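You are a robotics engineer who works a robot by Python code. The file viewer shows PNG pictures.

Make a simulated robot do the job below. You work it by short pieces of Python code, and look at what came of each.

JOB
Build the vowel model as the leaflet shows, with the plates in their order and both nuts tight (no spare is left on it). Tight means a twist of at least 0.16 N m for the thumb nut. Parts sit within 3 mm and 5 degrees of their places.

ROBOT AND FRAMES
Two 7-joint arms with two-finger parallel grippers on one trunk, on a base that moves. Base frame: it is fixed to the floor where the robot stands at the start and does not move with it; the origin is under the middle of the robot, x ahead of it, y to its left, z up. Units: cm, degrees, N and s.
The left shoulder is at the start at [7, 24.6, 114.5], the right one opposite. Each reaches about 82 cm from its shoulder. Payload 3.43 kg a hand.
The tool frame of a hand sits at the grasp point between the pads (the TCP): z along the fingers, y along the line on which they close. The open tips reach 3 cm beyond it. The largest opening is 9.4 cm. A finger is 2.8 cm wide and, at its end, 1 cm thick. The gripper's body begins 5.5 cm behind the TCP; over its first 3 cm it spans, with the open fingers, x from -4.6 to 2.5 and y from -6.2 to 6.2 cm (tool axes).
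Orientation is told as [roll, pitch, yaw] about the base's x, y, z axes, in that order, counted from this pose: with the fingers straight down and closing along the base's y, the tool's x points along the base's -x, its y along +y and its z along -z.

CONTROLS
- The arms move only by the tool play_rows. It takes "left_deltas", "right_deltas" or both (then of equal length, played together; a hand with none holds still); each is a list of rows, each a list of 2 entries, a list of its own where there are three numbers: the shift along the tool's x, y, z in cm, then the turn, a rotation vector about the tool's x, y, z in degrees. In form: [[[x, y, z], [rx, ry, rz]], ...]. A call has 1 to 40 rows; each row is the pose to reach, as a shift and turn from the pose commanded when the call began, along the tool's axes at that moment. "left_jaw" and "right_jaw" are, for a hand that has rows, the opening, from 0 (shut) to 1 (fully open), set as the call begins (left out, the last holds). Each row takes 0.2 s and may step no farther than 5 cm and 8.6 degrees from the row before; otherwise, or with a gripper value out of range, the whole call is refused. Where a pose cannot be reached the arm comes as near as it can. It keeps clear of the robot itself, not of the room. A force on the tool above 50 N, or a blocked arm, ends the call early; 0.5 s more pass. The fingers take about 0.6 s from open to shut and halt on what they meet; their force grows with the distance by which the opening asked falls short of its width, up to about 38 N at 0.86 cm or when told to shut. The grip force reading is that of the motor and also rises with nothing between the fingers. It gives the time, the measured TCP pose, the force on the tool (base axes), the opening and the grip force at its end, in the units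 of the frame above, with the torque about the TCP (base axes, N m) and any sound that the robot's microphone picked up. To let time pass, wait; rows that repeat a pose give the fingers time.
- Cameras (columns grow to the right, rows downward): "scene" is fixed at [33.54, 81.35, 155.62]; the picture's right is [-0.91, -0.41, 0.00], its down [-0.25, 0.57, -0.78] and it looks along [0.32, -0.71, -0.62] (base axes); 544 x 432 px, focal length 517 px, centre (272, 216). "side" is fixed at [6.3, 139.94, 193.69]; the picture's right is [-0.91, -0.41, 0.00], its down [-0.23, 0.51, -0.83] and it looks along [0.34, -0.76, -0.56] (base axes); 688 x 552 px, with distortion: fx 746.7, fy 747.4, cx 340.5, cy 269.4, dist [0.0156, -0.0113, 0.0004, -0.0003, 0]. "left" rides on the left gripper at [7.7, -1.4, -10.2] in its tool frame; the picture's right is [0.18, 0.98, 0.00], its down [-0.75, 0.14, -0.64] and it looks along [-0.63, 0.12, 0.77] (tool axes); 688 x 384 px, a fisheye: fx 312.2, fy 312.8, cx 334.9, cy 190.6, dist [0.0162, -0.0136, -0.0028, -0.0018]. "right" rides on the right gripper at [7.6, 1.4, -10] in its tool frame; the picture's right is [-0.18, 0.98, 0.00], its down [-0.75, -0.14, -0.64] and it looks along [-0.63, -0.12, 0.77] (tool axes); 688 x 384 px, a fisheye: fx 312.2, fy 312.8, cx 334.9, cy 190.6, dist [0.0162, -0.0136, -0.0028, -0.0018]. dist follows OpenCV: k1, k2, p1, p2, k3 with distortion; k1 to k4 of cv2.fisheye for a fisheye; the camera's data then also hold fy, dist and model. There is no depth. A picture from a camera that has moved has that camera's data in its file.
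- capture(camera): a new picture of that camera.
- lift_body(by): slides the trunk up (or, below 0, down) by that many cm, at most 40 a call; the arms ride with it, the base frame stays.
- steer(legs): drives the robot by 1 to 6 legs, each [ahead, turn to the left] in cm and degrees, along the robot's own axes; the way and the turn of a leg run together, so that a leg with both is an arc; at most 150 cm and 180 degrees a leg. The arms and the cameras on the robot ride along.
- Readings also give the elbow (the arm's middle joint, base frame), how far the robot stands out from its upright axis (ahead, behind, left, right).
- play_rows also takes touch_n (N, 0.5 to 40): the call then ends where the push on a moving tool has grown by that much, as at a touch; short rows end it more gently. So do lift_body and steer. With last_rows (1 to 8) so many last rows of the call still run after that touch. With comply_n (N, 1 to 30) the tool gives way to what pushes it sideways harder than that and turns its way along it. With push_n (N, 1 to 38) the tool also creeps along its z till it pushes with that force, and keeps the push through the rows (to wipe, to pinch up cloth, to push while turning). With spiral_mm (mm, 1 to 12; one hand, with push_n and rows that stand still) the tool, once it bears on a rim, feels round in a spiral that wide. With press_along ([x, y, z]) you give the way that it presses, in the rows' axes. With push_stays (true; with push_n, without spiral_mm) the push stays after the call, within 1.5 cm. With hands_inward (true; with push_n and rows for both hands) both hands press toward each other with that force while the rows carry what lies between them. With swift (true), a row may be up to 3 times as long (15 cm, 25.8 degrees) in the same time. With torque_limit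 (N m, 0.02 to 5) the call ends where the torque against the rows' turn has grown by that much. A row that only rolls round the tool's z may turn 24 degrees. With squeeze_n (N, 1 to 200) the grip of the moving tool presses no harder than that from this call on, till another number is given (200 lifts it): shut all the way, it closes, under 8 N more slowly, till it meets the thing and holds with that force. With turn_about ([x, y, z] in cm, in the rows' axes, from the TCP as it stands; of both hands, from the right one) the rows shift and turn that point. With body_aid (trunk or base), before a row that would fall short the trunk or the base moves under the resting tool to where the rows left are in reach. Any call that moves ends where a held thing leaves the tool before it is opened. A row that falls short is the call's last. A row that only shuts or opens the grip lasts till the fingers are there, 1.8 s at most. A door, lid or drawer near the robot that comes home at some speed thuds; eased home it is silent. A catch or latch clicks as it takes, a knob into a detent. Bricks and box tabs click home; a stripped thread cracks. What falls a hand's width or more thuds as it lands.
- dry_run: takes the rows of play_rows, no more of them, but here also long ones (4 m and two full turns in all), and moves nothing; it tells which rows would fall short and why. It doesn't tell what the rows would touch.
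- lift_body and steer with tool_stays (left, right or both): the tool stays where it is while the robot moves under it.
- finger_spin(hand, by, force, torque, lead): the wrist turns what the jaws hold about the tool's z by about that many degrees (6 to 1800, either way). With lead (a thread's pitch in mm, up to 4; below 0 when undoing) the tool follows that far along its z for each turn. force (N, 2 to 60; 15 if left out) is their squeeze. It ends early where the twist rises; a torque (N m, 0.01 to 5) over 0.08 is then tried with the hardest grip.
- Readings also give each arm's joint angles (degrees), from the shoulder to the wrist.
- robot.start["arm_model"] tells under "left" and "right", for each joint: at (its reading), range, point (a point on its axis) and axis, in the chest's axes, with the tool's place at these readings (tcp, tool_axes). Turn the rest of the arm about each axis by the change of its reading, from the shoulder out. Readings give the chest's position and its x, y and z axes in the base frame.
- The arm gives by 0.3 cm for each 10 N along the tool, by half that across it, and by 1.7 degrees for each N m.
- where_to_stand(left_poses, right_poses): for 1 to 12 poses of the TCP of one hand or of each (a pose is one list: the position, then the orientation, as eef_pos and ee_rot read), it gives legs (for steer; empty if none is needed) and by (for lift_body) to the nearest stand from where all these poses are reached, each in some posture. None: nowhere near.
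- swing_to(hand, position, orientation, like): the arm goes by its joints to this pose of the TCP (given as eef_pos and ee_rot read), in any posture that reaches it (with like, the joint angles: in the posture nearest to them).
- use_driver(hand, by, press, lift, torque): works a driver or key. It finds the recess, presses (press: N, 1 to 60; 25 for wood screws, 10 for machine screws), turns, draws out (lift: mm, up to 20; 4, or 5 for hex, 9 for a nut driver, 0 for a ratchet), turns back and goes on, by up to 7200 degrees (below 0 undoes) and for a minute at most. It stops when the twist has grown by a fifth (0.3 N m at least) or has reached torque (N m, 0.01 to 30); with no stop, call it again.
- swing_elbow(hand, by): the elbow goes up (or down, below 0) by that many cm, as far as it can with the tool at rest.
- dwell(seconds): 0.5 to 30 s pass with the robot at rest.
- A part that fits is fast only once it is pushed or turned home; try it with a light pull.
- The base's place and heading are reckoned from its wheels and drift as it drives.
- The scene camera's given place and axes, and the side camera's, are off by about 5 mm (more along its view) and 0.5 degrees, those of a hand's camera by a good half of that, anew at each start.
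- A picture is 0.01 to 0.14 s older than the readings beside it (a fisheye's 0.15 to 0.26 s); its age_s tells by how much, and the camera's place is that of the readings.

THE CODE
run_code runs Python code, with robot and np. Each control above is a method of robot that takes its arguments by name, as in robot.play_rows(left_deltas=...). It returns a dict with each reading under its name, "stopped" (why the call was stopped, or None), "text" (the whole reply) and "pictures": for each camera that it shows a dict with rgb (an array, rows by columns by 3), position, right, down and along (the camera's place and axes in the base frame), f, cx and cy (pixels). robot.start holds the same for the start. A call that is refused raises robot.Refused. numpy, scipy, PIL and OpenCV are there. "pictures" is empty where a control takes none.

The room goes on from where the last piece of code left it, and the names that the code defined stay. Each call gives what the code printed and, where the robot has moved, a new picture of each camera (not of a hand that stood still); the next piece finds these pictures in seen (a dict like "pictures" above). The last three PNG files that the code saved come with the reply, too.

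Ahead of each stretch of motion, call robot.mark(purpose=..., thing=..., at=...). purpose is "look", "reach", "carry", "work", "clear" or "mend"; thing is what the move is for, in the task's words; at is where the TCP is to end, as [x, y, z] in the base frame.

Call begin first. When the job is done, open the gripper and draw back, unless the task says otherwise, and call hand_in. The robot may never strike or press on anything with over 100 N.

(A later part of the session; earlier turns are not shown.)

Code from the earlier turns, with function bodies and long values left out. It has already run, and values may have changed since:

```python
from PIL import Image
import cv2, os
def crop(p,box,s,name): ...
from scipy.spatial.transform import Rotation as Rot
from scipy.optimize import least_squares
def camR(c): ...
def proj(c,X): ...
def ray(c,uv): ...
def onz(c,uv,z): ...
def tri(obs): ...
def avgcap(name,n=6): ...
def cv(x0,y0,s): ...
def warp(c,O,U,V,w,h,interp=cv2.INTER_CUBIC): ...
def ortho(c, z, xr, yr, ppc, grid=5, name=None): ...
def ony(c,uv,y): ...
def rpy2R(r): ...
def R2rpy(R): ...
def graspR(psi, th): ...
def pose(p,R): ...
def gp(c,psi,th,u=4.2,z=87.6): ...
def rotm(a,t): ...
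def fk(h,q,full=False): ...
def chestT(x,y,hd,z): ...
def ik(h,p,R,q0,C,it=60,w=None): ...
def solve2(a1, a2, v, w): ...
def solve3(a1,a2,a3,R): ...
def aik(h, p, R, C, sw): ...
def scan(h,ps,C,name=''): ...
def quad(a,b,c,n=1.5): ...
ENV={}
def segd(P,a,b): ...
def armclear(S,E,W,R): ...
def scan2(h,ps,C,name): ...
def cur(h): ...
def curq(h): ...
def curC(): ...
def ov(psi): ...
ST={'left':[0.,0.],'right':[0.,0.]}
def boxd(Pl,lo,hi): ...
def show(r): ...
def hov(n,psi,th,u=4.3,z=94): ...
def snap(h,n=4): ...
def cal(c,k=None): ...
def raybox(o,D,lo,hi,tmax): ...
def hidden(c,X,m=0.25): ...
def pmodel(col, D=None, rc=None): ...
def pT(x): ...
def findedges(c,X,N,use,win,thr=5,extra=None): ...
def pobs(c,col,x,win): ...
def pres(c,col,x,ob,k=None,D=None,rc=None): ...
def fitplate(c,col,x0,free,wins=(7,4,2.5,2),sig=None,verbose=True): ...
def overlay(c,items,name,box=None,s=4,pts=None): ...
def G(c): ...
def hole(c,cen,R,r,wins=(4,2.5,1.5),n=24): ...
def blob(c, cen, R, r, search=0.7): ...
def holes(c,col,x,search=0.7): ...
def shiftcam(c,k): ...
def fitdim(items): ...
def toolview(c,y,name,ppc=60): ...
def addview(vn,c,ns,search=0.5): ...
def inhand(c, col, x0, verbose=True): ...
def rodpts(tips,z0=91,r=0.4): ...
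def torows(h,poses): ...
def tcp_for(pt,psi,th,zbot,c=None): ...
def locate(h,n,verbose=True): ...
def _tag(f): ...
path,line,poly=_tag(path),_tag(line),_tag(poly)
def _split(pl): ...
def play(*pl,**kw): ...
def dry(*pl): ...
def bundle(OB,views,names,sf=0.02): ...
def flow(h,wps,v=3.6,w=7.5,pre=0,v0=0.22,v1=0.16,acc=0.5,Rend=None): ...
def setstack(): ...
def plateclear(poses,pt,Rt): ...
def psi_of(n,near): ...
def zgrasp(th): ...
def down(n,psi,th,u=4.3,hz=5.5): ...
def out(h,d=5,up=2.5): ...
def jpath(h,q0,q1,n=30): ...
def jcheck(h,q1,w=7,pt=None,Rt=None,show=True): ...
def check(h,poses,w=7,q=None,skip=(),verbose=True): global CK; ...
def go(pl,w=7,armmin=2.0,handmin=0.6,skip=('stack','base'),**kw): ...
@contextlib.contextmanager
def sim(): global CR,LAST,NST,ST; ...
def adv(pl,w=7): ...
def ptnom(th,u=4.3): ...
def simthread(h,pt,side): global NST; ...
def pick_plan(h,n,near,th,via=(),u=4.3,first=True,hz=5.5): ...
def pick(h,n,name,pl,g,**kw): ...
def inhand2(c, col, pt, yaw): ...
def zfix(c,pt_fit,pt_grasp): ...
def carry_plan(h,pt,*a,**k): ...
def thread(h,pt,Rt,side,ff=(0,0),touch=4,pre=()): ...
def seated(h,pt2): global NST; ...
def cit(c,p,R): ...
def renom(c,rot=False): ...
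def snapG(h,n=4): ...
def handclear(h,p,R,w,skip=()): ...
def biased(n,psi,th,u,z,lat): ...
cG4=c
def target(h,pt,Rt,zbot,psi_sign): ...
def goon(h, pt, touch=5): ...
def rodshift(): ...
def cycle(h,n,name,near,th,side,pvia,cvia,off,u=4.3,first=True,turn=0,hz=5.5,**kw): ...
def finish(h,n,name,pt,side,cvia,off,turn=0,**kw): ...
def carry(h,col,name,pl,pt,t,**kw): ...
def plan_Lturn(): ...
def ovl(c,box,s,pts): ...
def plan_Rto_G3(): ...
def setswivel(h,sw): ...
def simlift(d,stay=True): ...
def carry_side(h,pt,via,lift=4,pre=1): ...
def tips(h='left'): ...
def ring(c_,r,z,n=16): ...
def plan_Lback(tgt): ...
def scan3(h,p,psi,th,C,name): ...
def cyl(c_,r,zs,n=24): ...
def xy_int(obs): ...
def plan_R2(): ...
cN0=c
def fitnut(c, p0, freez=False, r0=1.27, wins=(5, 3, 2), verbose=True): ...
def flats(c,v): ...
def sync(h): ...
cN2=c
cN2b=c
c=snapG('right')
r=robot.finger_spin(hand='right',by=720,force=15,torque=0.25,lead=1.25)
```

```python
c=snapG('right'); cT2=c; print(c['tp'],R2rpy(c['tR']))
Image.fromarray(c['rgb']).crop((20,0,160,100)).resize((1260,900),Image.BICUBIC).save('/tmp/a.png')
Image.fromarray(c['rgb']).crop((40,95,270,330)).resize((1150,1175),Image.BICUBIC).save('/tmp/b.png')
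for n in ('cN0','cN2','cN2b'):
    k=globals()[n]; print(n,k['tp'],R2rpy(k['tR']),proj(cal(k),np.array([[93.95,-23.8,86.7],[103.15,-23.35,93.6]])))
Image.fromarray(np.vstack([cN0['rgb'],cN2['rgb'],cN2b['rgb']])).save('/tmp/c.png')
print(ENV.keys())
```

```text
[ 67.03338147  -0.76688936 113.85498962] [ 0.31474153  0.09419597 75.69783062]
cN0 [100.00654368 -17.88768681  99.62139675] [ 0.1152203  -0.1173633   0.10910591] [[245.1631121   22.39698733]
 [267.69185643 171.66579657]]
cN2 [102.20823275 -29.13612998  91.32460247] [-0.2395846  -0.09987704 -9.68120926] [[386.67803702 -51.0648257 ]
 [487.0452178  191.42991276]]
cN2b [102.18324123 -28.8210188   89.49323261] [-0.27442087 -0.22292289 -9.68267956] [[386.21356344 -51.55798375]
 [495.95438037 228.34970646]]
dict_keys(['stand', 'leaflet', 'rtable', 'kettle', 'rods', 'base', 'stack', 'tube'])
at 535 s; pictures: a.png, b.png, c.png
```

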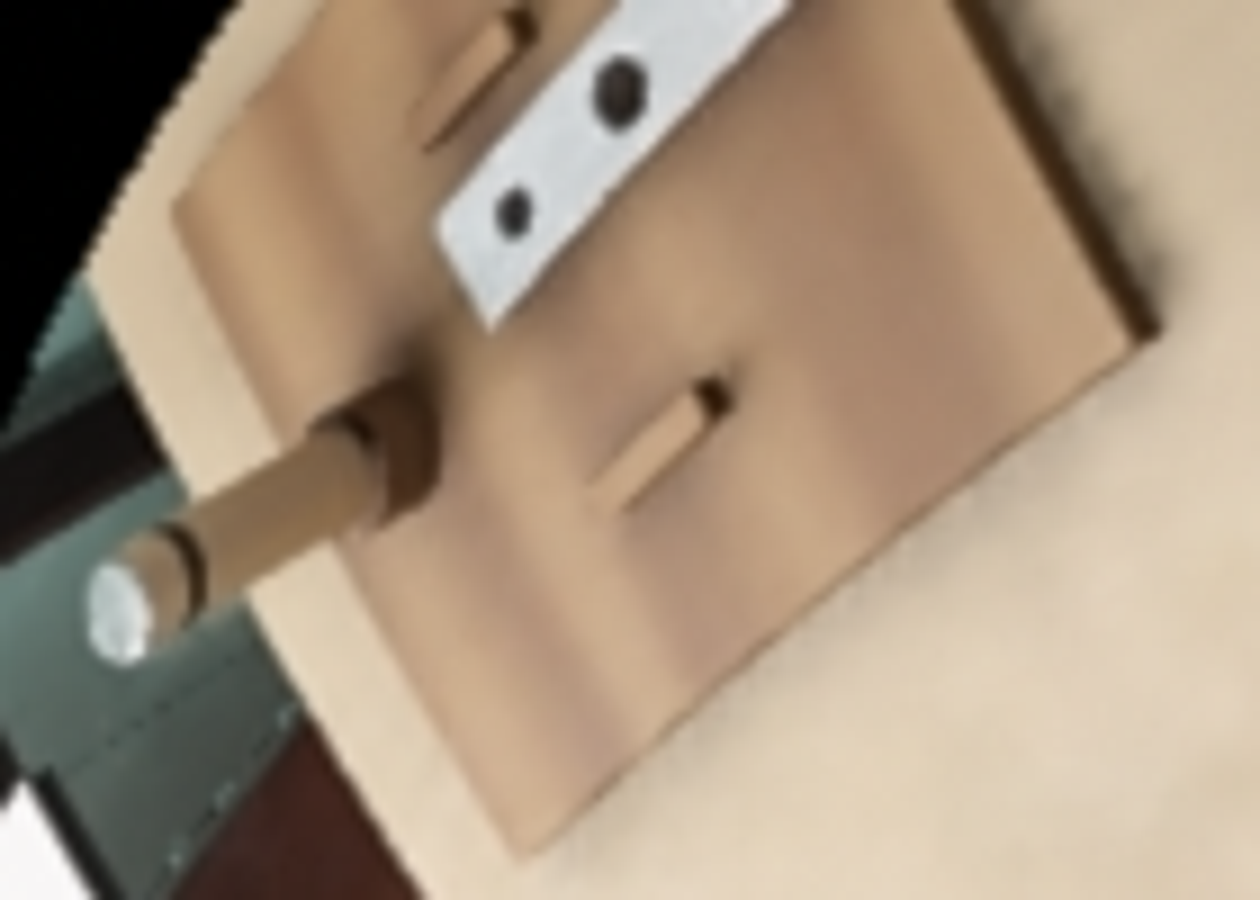

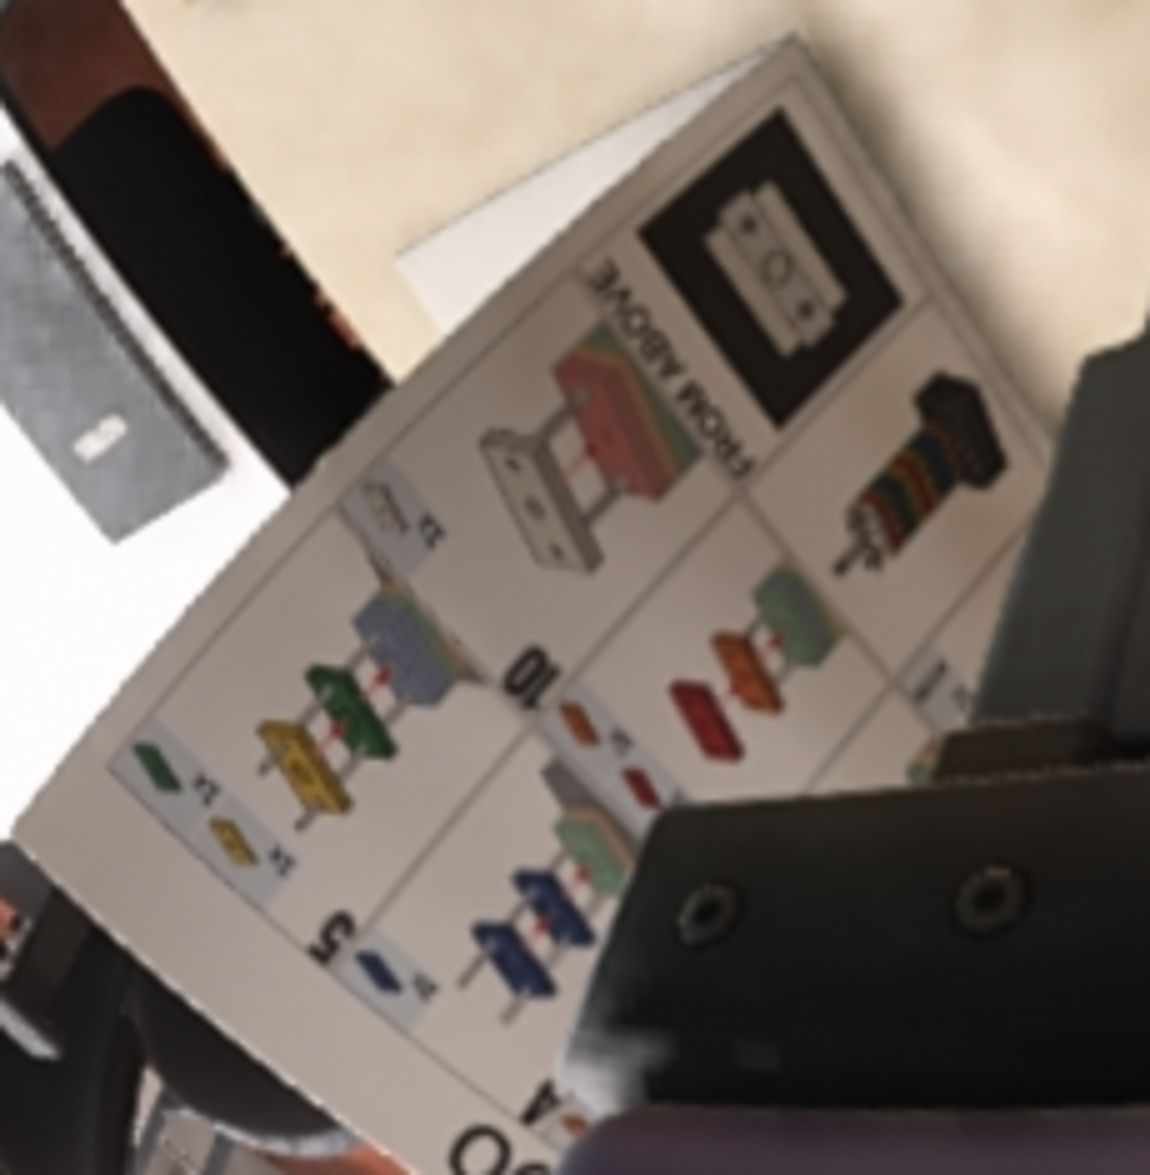

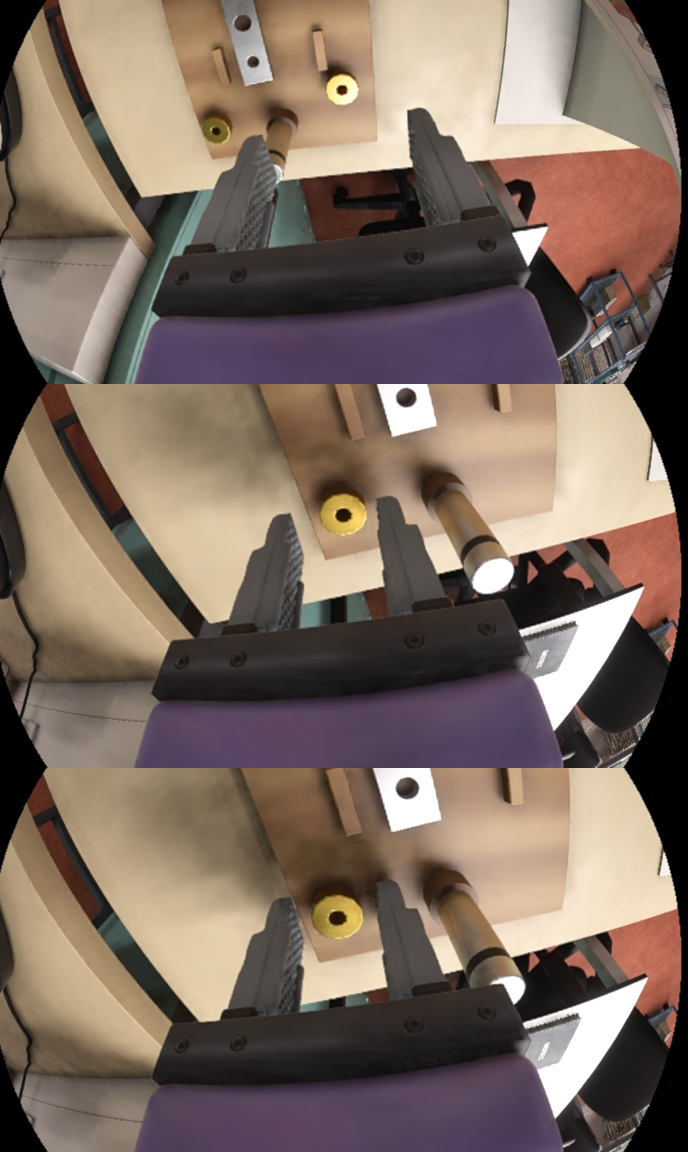

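```python
def big(c,box,s): return np.array(Image.fromarray(c['rgb']).crop(box).resize((int((box[2]-box[0])*s),int((box[3]-box[1])*s)),Image.BICUBIC))
Image.fromarray(big(cN0,(195,0,345,110),8)).save('/tmp/a.png')
Image.fromarray(np.vstack([big(cN2,(330,0,530,75),6),big(cN2b,(330,0,530,85),6)])).save('/tmp/b.png')
for n in ('cPre','cG3','cG4','cG4b'):
    k=globals()[n]; print(n,k['position'],proj(cal(k),np.array([[93.7,-23.7,86.7]])))
ims=[]
for n in ('cPre','cG3','cG4','cG4b'):
    k=globals()[n]; u=proj(cal(k),np.array([[93.7,-23.7,86.7]]))[0].astype(int); ims.append(big(k,(u[0]-60,u[1]-50,u[0]+60,u[1]+50),5))
Image.fromarray(np.vstack([np.hstack(ims[:2]),np.hstack(ims[2:])])).save('/tmp/c.png')
```

```text
cPre [ 78.29785667 -16.49783223 109.47338476] [[290.88816807 168.835155  ]]
cG3 [ 91.02251798 -38.25080354 105.68192996] [[182.69406202 213.56517247]]
cG4 [ 91.78435708 -10.90388659 104.50138746] [[547.43157968 150.78212731]]
cG4b [ 92.18998115  -9.86409715 100.2575393 ] [[592.25568941 128.70327536]]
at 535 s; pictures: a.png, b.png, c.png
```

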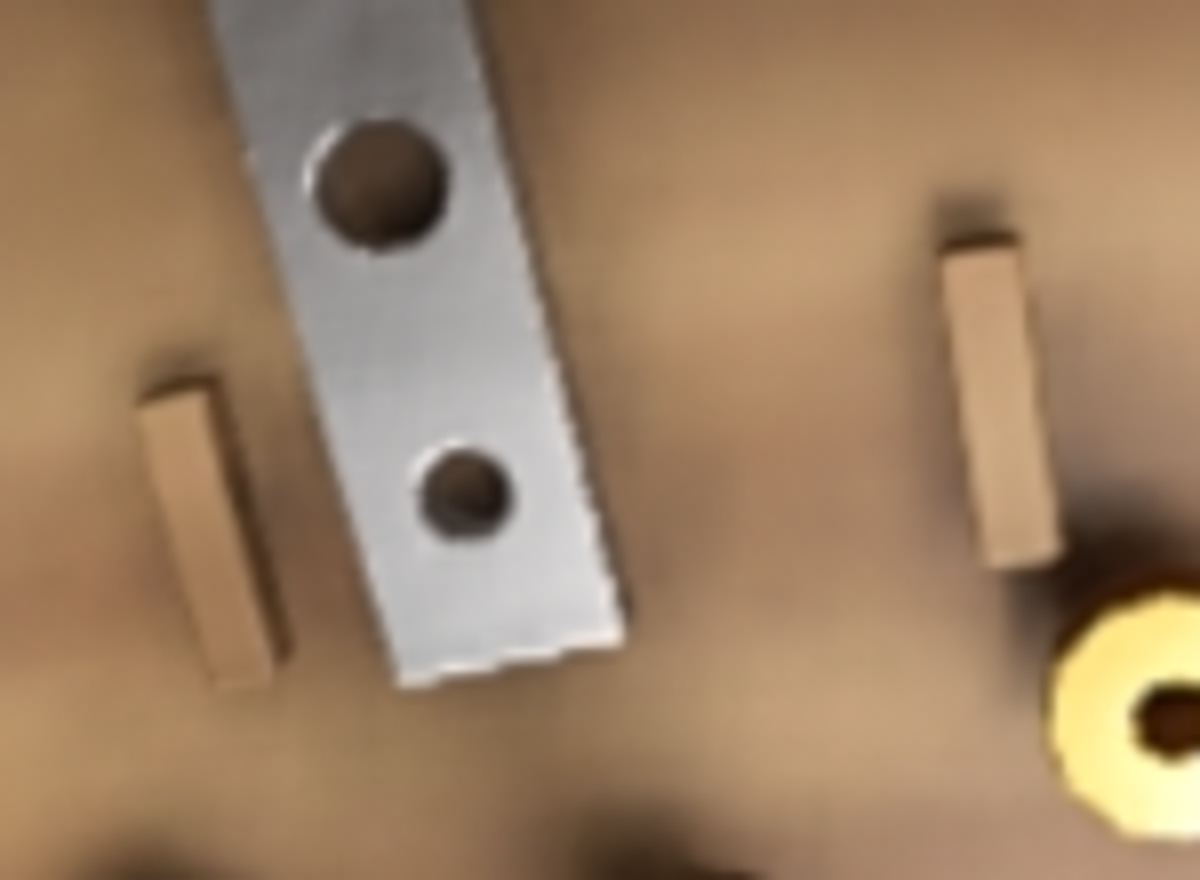

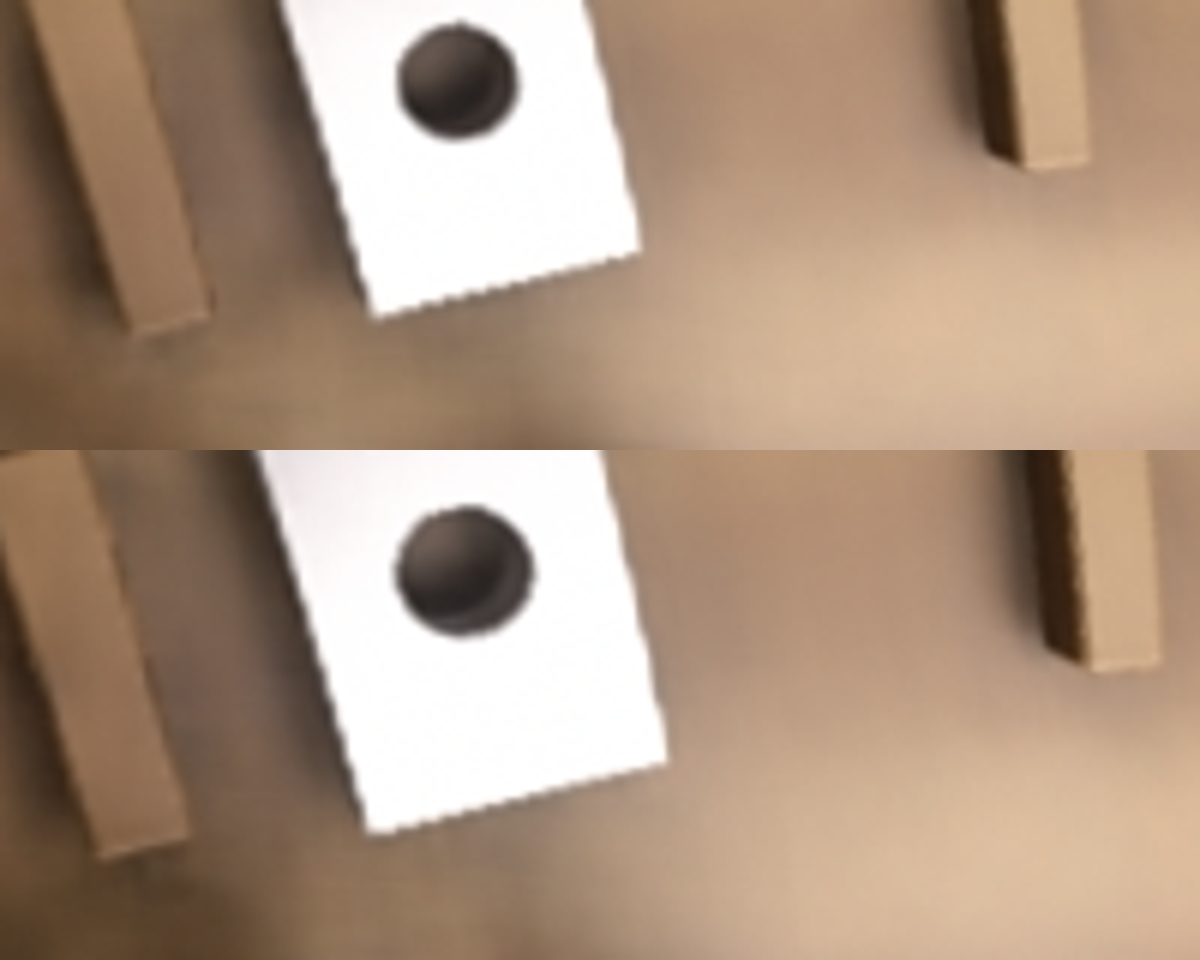

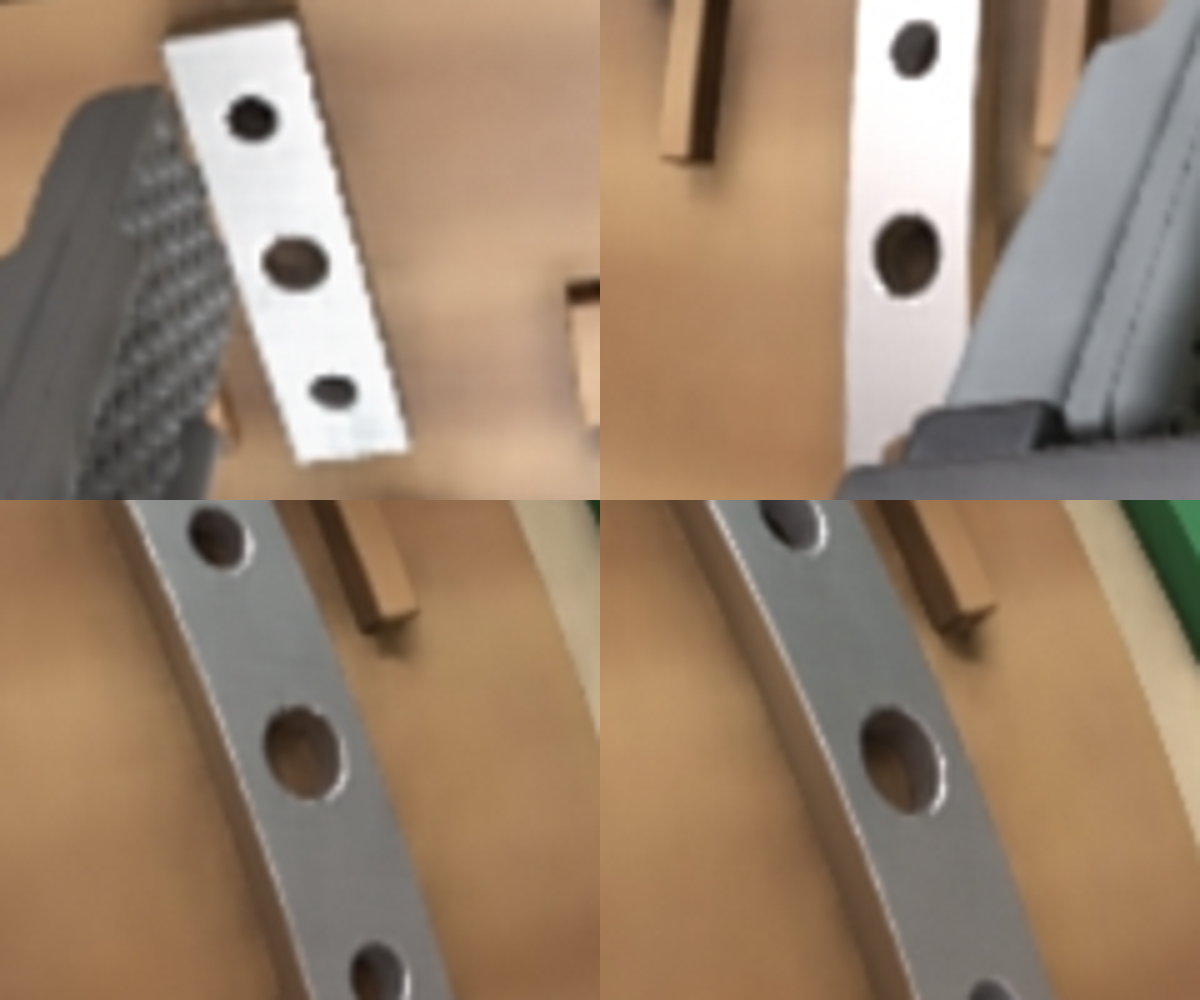

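```python
a=cv(195,0,8); b=cv(330,0,6); b2=lambda X,Y:b(X,Y-450); t=cv(20,0,9)
C0,C2,C2b,CT=cal(cN0),cal(cN2),cal(cN2b),cal(cT2)
P={}
P['hF']=tri([(C0,a(463,492)),(C2,b(458,81)),(C2b,b2(465,570)),(CT,t(514,214))])
P['hC']=tri([(C0,a(378,184)),(CT,t(620,94))])
P['cR']=tri([(C0,a(398,690)),(C2,b(373,321)),(C2b,b2(367,836)),(CT,t(433,222))])
P['cL']=tri([(C0,a(626,642)),(C2,b(643,250)),(C2b,b2(668,763)),(CT,t(492,335))])
P['railR_near1']=tri([(C0,a(208,388)),(CT,t(522,38))])
P['railR_far1']=tri([(C0,a(276,682)),(C2,b(212,314)),(C2b,b2(188,836))])
for k,v in P.items(): print(k,v[0].round(2),v[1])
for z in (86.6,86.8):
    print(z,[onz(C0,a(*u),z).round(2) for u in [(378,184),(463,492),(398,690),(626,642),(210,0),(468,0),(208,388),(140,403)]])
# old frame
obs=[]
for n,(X,Y) in zip(('cPre','cG3','cG4','cG4b'),[(296,264),(908-600,256),(305,752-500),(903-600,761-500)]):
    k=globals()[n]; u=proj(cal(k),np.array([[93.7,-23.7,86.7]]))[0].astype(int); obs.append((cal(k),cv(u[0]-60,u[1]-50,5)(X,Y)))
print(tri(obs))
k=cG4; u=proj(cal(k),np.array([[93.7,-23.7,86.7]]))[0].astype(int); f=cv(u[0]-60,u[1]-50,5)
e=onz(cal(k),f(228,250),86.7); print(e)
for dz in (0.5,0.6,0.8,1.0):
    E=np.array([e+[s,0,-dz] for s in np.linspace(-1.5,1.5,7)]); print(dz,((proj(cal(k),E)+0.5-[u[0]-60,u[1]-50])*5).round().tolist())
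Image.fromarray(big(k,(u[0]-60,u[1]-50,u[0]+60,u[1]+50),10)).save('/tmp/a.png')
```

```text
hF [ 97.11 -23.95  87.09] [array([1. , 0.8]), array([-0.2, -1.3]), array([0.5, 0.3]), array([-0.1, -0.6])]
hC [ 93.84 -23.8   87.22] [array([ 1.2, -0.2]), array([-0.3, -0.4])]
cR [ 98.86 -25.21  87.09] [array([ 0.9, -0.3]), array([-0.7, -1.1]), array([0.1, 1.1]), array([-0.3, -0.1])]
cL [ 98.99 -22.81  86.98] [array([ 1.1, -0. ]), array([ 0.3, -0.1]), array([1.3, 0.9]), array([-0.1, -1. ])]
railR_near1 [ 95.35 -26.27  86.81] [array([ 0.4, -0.1]), array([-0.1, -0.1])]
railR_far1 [ 98.38 -26.43  87.3 ] [array([-0. , -0.2]), array([-0.2, -0.4]), array([0.3, 0.8])]
86.6 [array([[ 93.89, -24.09,  86.6 ]]), array([[ 97.14, -24.17,  86.6 ]]), array([[ 99.02, -25.48,  86.6 ]]), array([[ 99.08, -23.  ,  86.6 ]]), array([[ 91.62, -25.17,  86.6 ]]), array([[ 92.39, -22.77,  86.6 ]]), array([[ 95.38, -26.39,  86.6 ]]), array([[ 95.31, -27.14,  86.6 ]])]
86.8 [array([[ 93.87, -24.03,  86.8 ]]), array([[ 97.1 , -24.11,  86.8 ]]), array([[ 98.95, -25.41,  86.8 ]]), array([[ 99.02, -22.95,  86.8 ]]), array([[ 91.62, -25.1 ,  86.8 ]]), array([[ 92.39, -22.71,  86.8 ]]), array([[ 95.35, -26.31,  86.8 ]]), array([[ 95.28, -27.05,  86.8 ]])]
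(array([ 93.71657797, -23.78543982,  86.70529421]), [array([ 1.4, -1.2]), array([ 0.4, -0.4]), array([0.8, 0.3]), array([ 1. , -1.6])])
[[ 94.11374962 -22.51574491  86.7       ]]
Traceback (most recent call last):
  File "code107", line 22, in <module>
    E=np.array([e+[s,0,-dz] for s in np.linspace(-1.5,1.5,7)]); print(dz,((proj(cal(k),E)+0.5-[u[0]-60,u[1]-50])*5).round().tolist())
                                                                           ~~~~^^^^^^^^^^
  File "code2", line 11, in proj
    r=np.hypot(Y[:,0],Y[:,1]); th=np.arctan2(r,Y[:,2]); k=c['dist']
                      ~^^^^^
IndexError: index 1 is out of bounds for axis 1 with size 1
at 535 s; pictures: none, as the robot has not moved
```

```python
e=np.ravel(e)
for dz in (0,0.6,0.8,1.0):
    E=np.array([e+[s,0,-dz] for s in np.linspace(-1.5,1.5,3)]); print(dz,((proj(cal(k),E)+0.5-[u[0]-60,u[1]-50])*10).round().tolist())
im=big(k,(u[0]-60,u[1]-50,u[0]+60,u[1]+50),10)
for dz,col in ((0,(0,255,255)),(0.6,(0,255,0)),(0.8,(255,0,0)),(1.0,(0,0,255))):
    E=np.array([e+[s,-0.04*s,-dz] for s in np.linspace(-3,3,5)])
    for q in ((proj(cal(k),E)+0.5-[u[0]-60,u[1]-50])*10): cv2.circle(im,tuple(int(x) for x in q),2,col,-1)
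Image.fromarray(im).save('/tmp/a.png')
for n in ENV: print(n,ENV[n].shape,ENV[n].min(0).round(1),ENV[n].max(0).round(1))
```

```text
0 [[535.0, 711.0], [456.0, 500.0], [372.0, 295.0]]
0.6 [[496.0, 731.0], [419.0, 525.0], [338.0, 324.0]]
0.8 [[483.0, 738.0], [407.0, 533.0], [327.0, 334.0]]
1.0 [[471.0, 744.0], [395.0, 541.0], [316.0, 344.0]]
stand (1297, 3) [57.5 48.  84.5] [ 82.   90.  117.4]
leaflet (2684, 3) [87.6 -3.3 85.5] [105.6  39.7 111.4]
rtable (1587, 3) [ 60.  -92.3  88. ] [110.  -43.2 108. ]
kettle (400, 3) [ 77.7 -67.3  88. ] [ 95.3 -49.7 110. ]
rods (24, 3) [ 67.   -0.8 110.4] [ 68.1   5.5 113.7]
base (704, 3) [60.1 -5.8 85. ] [74.5 10.3 91.2]
stack (784, 3) [63.9 -2.5 91.2] [ 70.7   7.  110.4]
tube (156, 3) [102.2 -24.3  87.5] [104.  -22.5  93.5]
at 535 s; pictures: a.png
```

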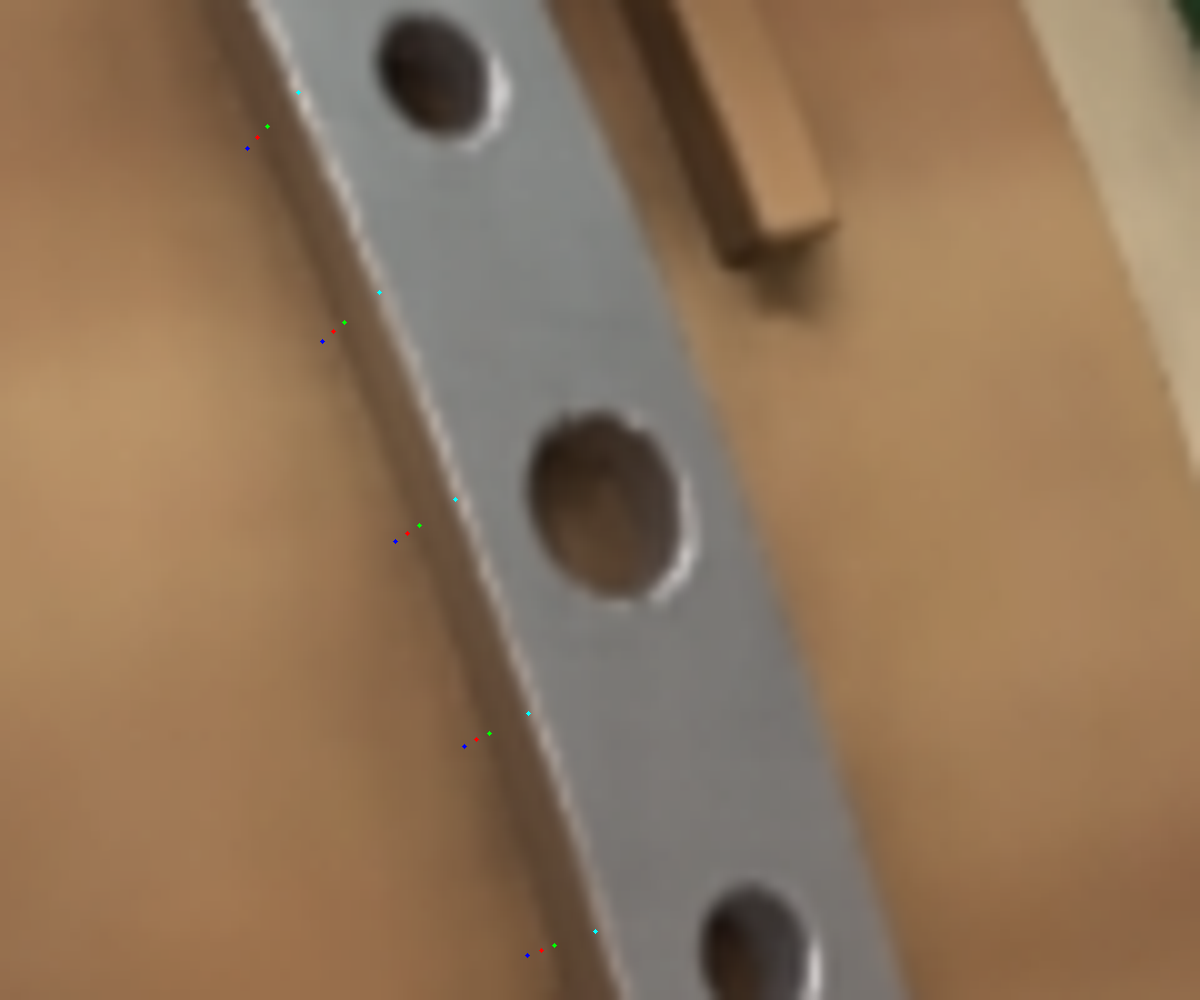

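```python
p,_=cur('right'); ps=ST['right'][0]; print(ps)
pl=flow('right',[[p[0],p[1],117.6,ps,0],[p[0]+1.0,p[1]-1.5,119.2,ps-3,0],[76,-10,117.5,52,0],[88,-20.5,106,12,0],[93.3,-23.9,96.5,-2.5,0],[93.3,-23.9,93.0,-2.5,0]])
check('right',pl[0],w=3.7)
print(robot.dry_run(right_deltas=torows('right',pl[0]))['text'])
print(np.array([a[0] for a in pl[0]]).round(1))
```

```text
75.69999999999999
 plan right 19 rows; ikerr 0.000 q [113  28  31  87 -44 -56  53] margin J4 17 maxstep 5 E [ 71. -37. 133.] arm {} hand {'rods': 1.8, 'stack': 1.4}
every row is in reach
[[ 67.   -0.8 114.8]
 [ 67.   -0.8 116.4]
 [ 67.4  -1.4 118.7]
 [ 69.4  -3.9 119.1]
 [ 71.9  -6.3 118.6]
 [ 74.4  -8.5 118. ]
 [ 76.8 -10.8 117.2]
 [ 79.1 -12.8 115.8]
 [ 81.2 -14.8 114.1]
 [ 83.2 -16.6 112. ]
 [ 85.1 -18.3 109.7]
 [ 87.  -19.8 107.3]
 [ 88.9 -21.2 104.8]
 [ 90.9 -22.4 102.3]
 [ 92.6 -23.5  99.5]
 [ 93.3 -23.9  96.7]
 [ 93.3 -23.9  94.8]
 [ 93.3 -23.9  93.7]
 [ 93.3 -23.9  93. ]]
at 535 s; pictures: scene, side
```

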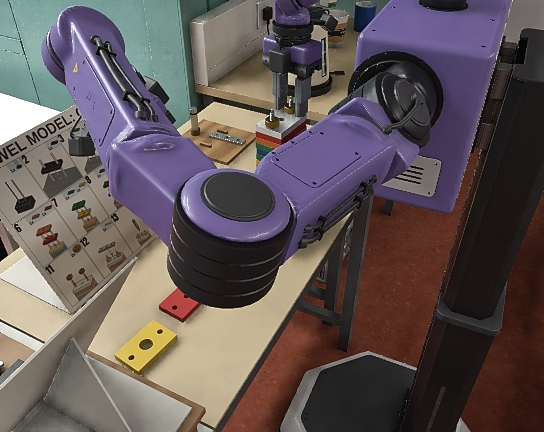

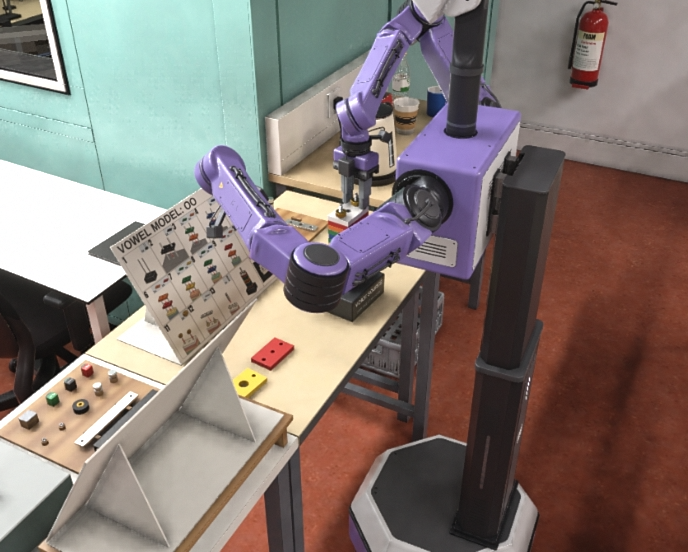

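```python
robot.mark(purpose='reach',thing='metal bar',at=[93.3,-23.9,89.2])
r=go(pl,w=3.7)
c=snapG('right'); cB0=c; print(c['tp'],R2rpy(c['tR']),c['gap'])
def barpts(cen,R,L=5.0,W=1.2,n=24):
    a=np.arange(n)*2*np.pi/n; D=np.c_[np.cos(a),np.sin(a),0*a]
    P=[np.c_[np.linspace(-L,L,21),np.full(21,s*W),np.zeros(21)] for s in (1,-1)]+[np.c_[np.full(5,s*L),np.linspace(-W,W,5),np.zeros(5)] for s in (1,-1)]
    P+=[D[::2]*0.45+[s*3.2,0,0] for s in (1,-1)]+[D[::2]*0.6]
    return np.vstack(P)@R.T+cen
Rz=lambda d:Rot.from_euler('z',d,degrees=True).as_matrix()
overlay(c,[],'/tmp/a.png',(270,20,410,250),6,pts=barpts(np.array([93.87,-23.95,86.75]),Rz(-2.3)));
```

```text
plan right 19 rows; ikerr 0.000 q [113  28  31  87 -44 -56  53] margin J4 17 maxstep 5 E [ 71. -37. 133.] arm {} hand {'rods': 1.8, 'stack': 1.4}
R t=539.1 [93.33, -23.74, 93.0] err [0.03 0.16 0.  ] [-0.31 -0.19  0.2 ] F [-0.3, -0.4, 0.4] T [0.03, 0.01, 0.03] w 3.69 0.2 q [113, 28, 31, 87, -44, -56, 53] E [71, -37, 133] cz 125.29
[ 93.27642158 -23.72699991  93.03676533] [-0.21867834 -0.21144054 -2.30395238] [-0.11  0.03  0.07]
at 539 s; pictures: scene, right, side, a.png
```

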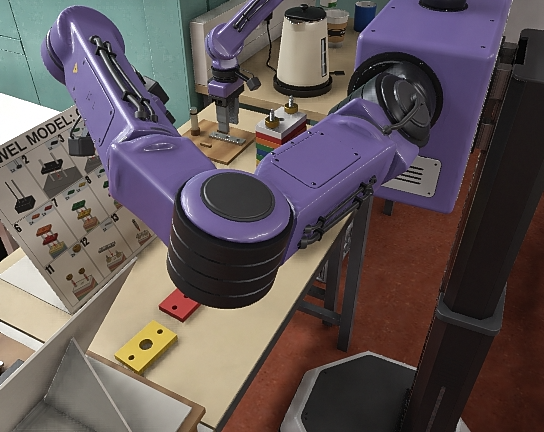

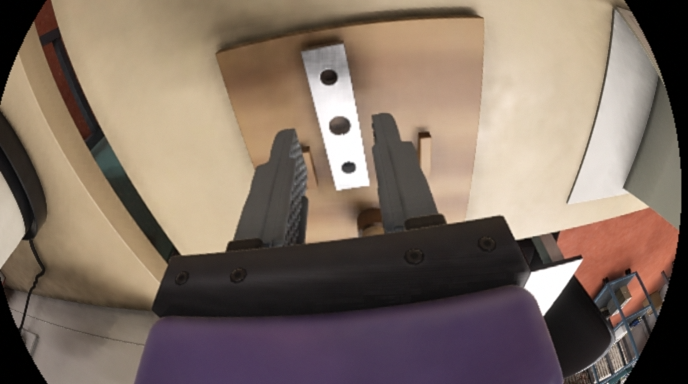

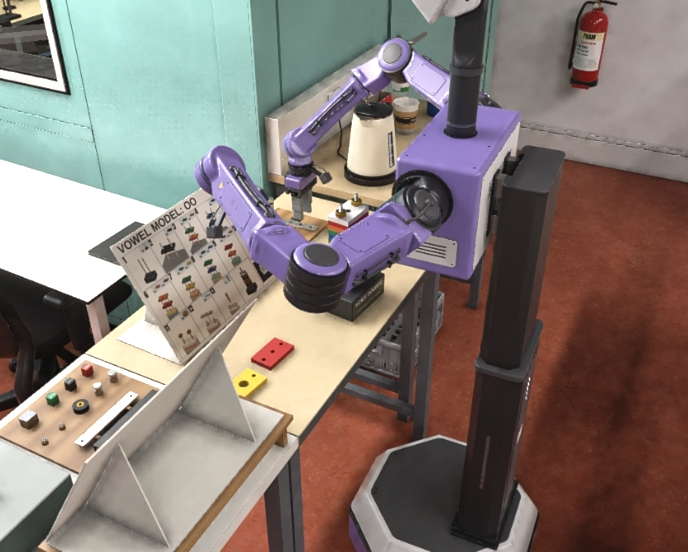

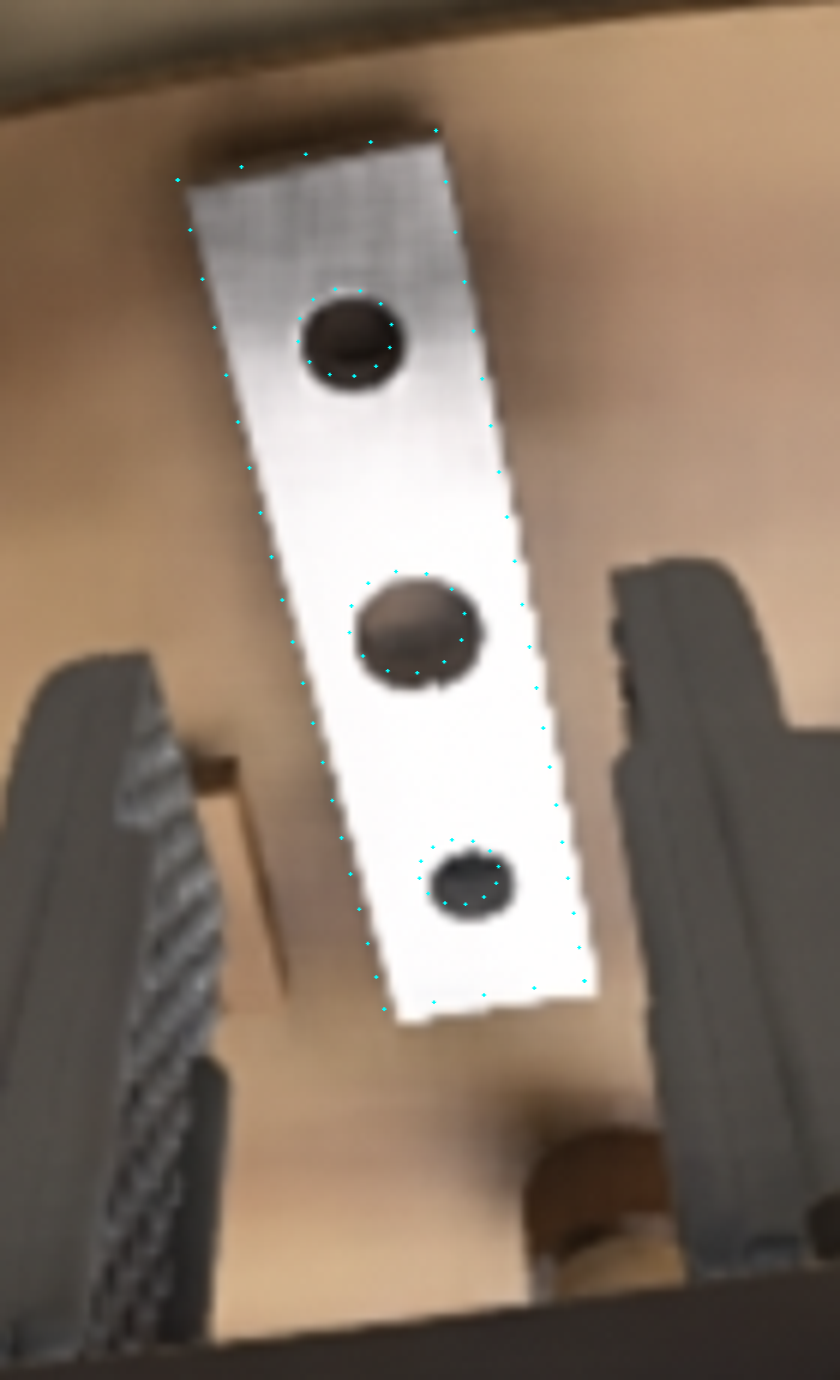

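```python
def fitbar(c,cen,R,mode='flat',wins=(4,2.5,1.5),dims=(5.0,1.2,0.5,0.68),verbose=True,mask=None):
    cc=cal(c); n=20; a=np.arange(n)*2*np.pi/n; D=np.c_[np.cos(a),np.sin(a),0*a]
    def mod(d):
        L,W,r1,r2=d; P=[];N=[]
        for s in (1,-1):
            P.append(np.c_[np.linspace(-4.7,4.7,24),np.full(24,s*W),np.zeros(24)]); N.append(np.tile([0,s,0],(24,1)))
            P.append(np.c_[np.full(7,s*L),np.linspace(-0.9,0.9,7),np.zeros(7)]); N.append(np.tile([s,0,0],(7,1)))
            P.append(D*r1+[s*3.2,0,0]); N.append(-D)
        P.append(D*r2); N.append(-D); return np.vstack(P),np.vstack(N).astype(float)
    v=np.r_[0,0,0,0,0,0,dims]
    pose=lambda v:(cen+R@v[:3],R@Rot.from_rotvec(v[3:6]).as_matrix())
    for win in wins:
        p,Q=pose(v); P,N=mod(v[6:]); use=np.ones(len(P),bool) if mask is None else mask(P)
        ok,q,nn=findedges(c,P@Q.T+p,N@Q.T,use,win,thr=5,extra=Q[:,2])
        def f(u):
            p,Q=pose(u); P,_=mod(u[6:]); e=((proj(cc,(P@Q.T+p)[ok])-q[ok])*nn[ok]).sum(1)
            return np.r_[e,u[3:5]/(0.0005 if mode=='flat' else 0.05),(u[6:]-dims)/0.05]
        s=least_squares(f,v,loss='soft_l1',f_scale=0.3); v=s.x
    p,Q=pose(v)
    if verbose: print('bar',p.round(2),Rot.from_matrix(Q).as_euler('xyz',degrees=True).round(2),'dims',v[6:].round(2),'n',ok.sum(),'rms %.2f'%np.sqrt(np.mean(s.fun[:-6]**2)))
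    return p,Q,v[6:]
pb,Rb,dm=fitbar(c,np.array([94.0,-23.85,86.75]),Rz(-2.3))
f=cv(270,20,6)
print('rail',onz(cal(c),f(236,790),86.6),onz(cal(c),f(238,757),86.0))
overlay(c,[],'/tmp/a.png',(270,20,410,250),6,pts=barpts(pb,Rb));
```

```text
bar [ 93.94 -23.85  86.95] [-0.   -0.   -1.73] dims [5.   1.19 0.48 0.66] n 122 rms 0.21
rail [[ 95.53780907 -26.25598848  86.6       ]] [[ 95.47957129 -26.26227523  86.        ]]
at 539 s; pictures: a.png
```

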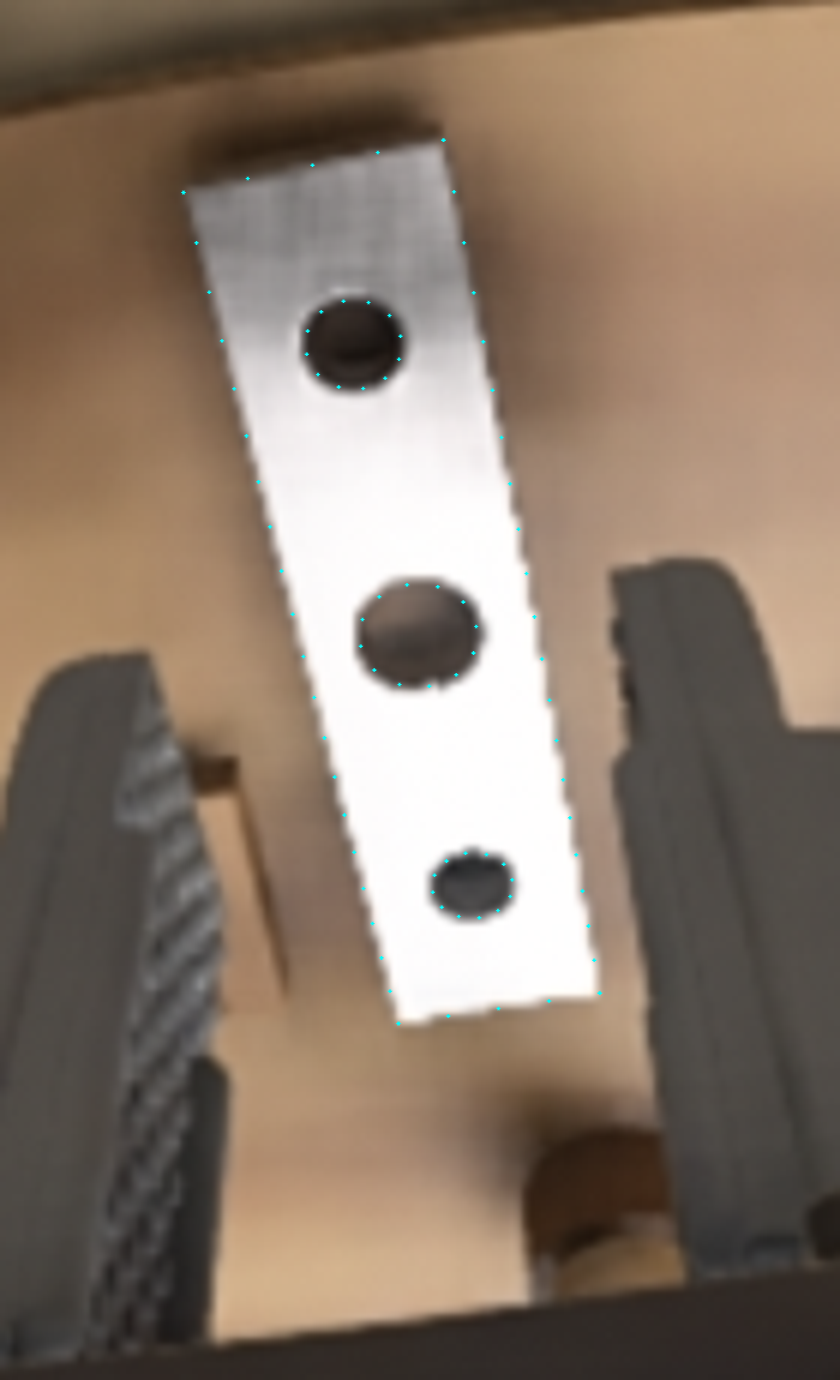

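```python
Rg=graspR(-1.75,0); tg=np.array([93.94,-23.85,89.3])-Rg@np.array([-0.45,-0.06,0]); print(tg)
r=go(poly('right',[[tg[0],tg[1],91.5],list(tg)],0.5,R=Rg),w=3.7,touch_n=2.5)
if not r['stopped']:
    r=play(line('right',[0,0,0],1),right_jaw=0.0)
    c=snapG('right'); cB1=c
    pb1,Rb1,dm=fitbar(c,pb,Rb,mode='free',mask=lambda P:~((np.abs(P[:,1])>1.0)&(P[:,0]>-2.2)))
    print('in tool',((pb1-c['tp'])@c['tR']).round(2),R2rpy(c['tR']))
    overlay(c,[],'/tmp/a.png',(270,20,410,250),6,pts=barpts(pb1,Rb1));
```

```text
[ 93.49204219 -23.77628565  89.3       ]
 plan right 9 rows; ikerr 0.000 q [107  26  32  83 -46 -53  51] margin J2 49 maxstep 1 E [ 72. -36. 131.] arm {} hand {}
R t=541.5 [93.72, -23.84, 89.26] err [ 0.23 -0.06 -0.04] [0.2  0.09 0.05] F [-0.8, -0.1, -0.4] T [0.01, 0.02, -0.01] w 3.69 0.2 q [107, 26, 32, 82, -45, -53, 50] E [72, -36, 131] cz 125.29
R t=542.0 [93.72, -23.84, 89.25] err [ 0.    0.   -0.01] [0.17 0.08 0.04] F [-0.1, -0.5, -0.2] T [0.03, 0.01, 0.0] w 2.34 37.8 q [107, 26, 32, 82, -45, -53, 50] E [72, -36, 131] cz 125.29
bar [ 94.02 -23.9   86.91] [ 0.13  0.12 -1.63] dims [5.   1.19 0.48 0.67] n 81 rms 0.21
in tool [-0.3  -0.08  2.37] [ 0.22290043  0.04447699 -1.72248274]
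at 542 s; pictures: scene, right, side, a.png
```

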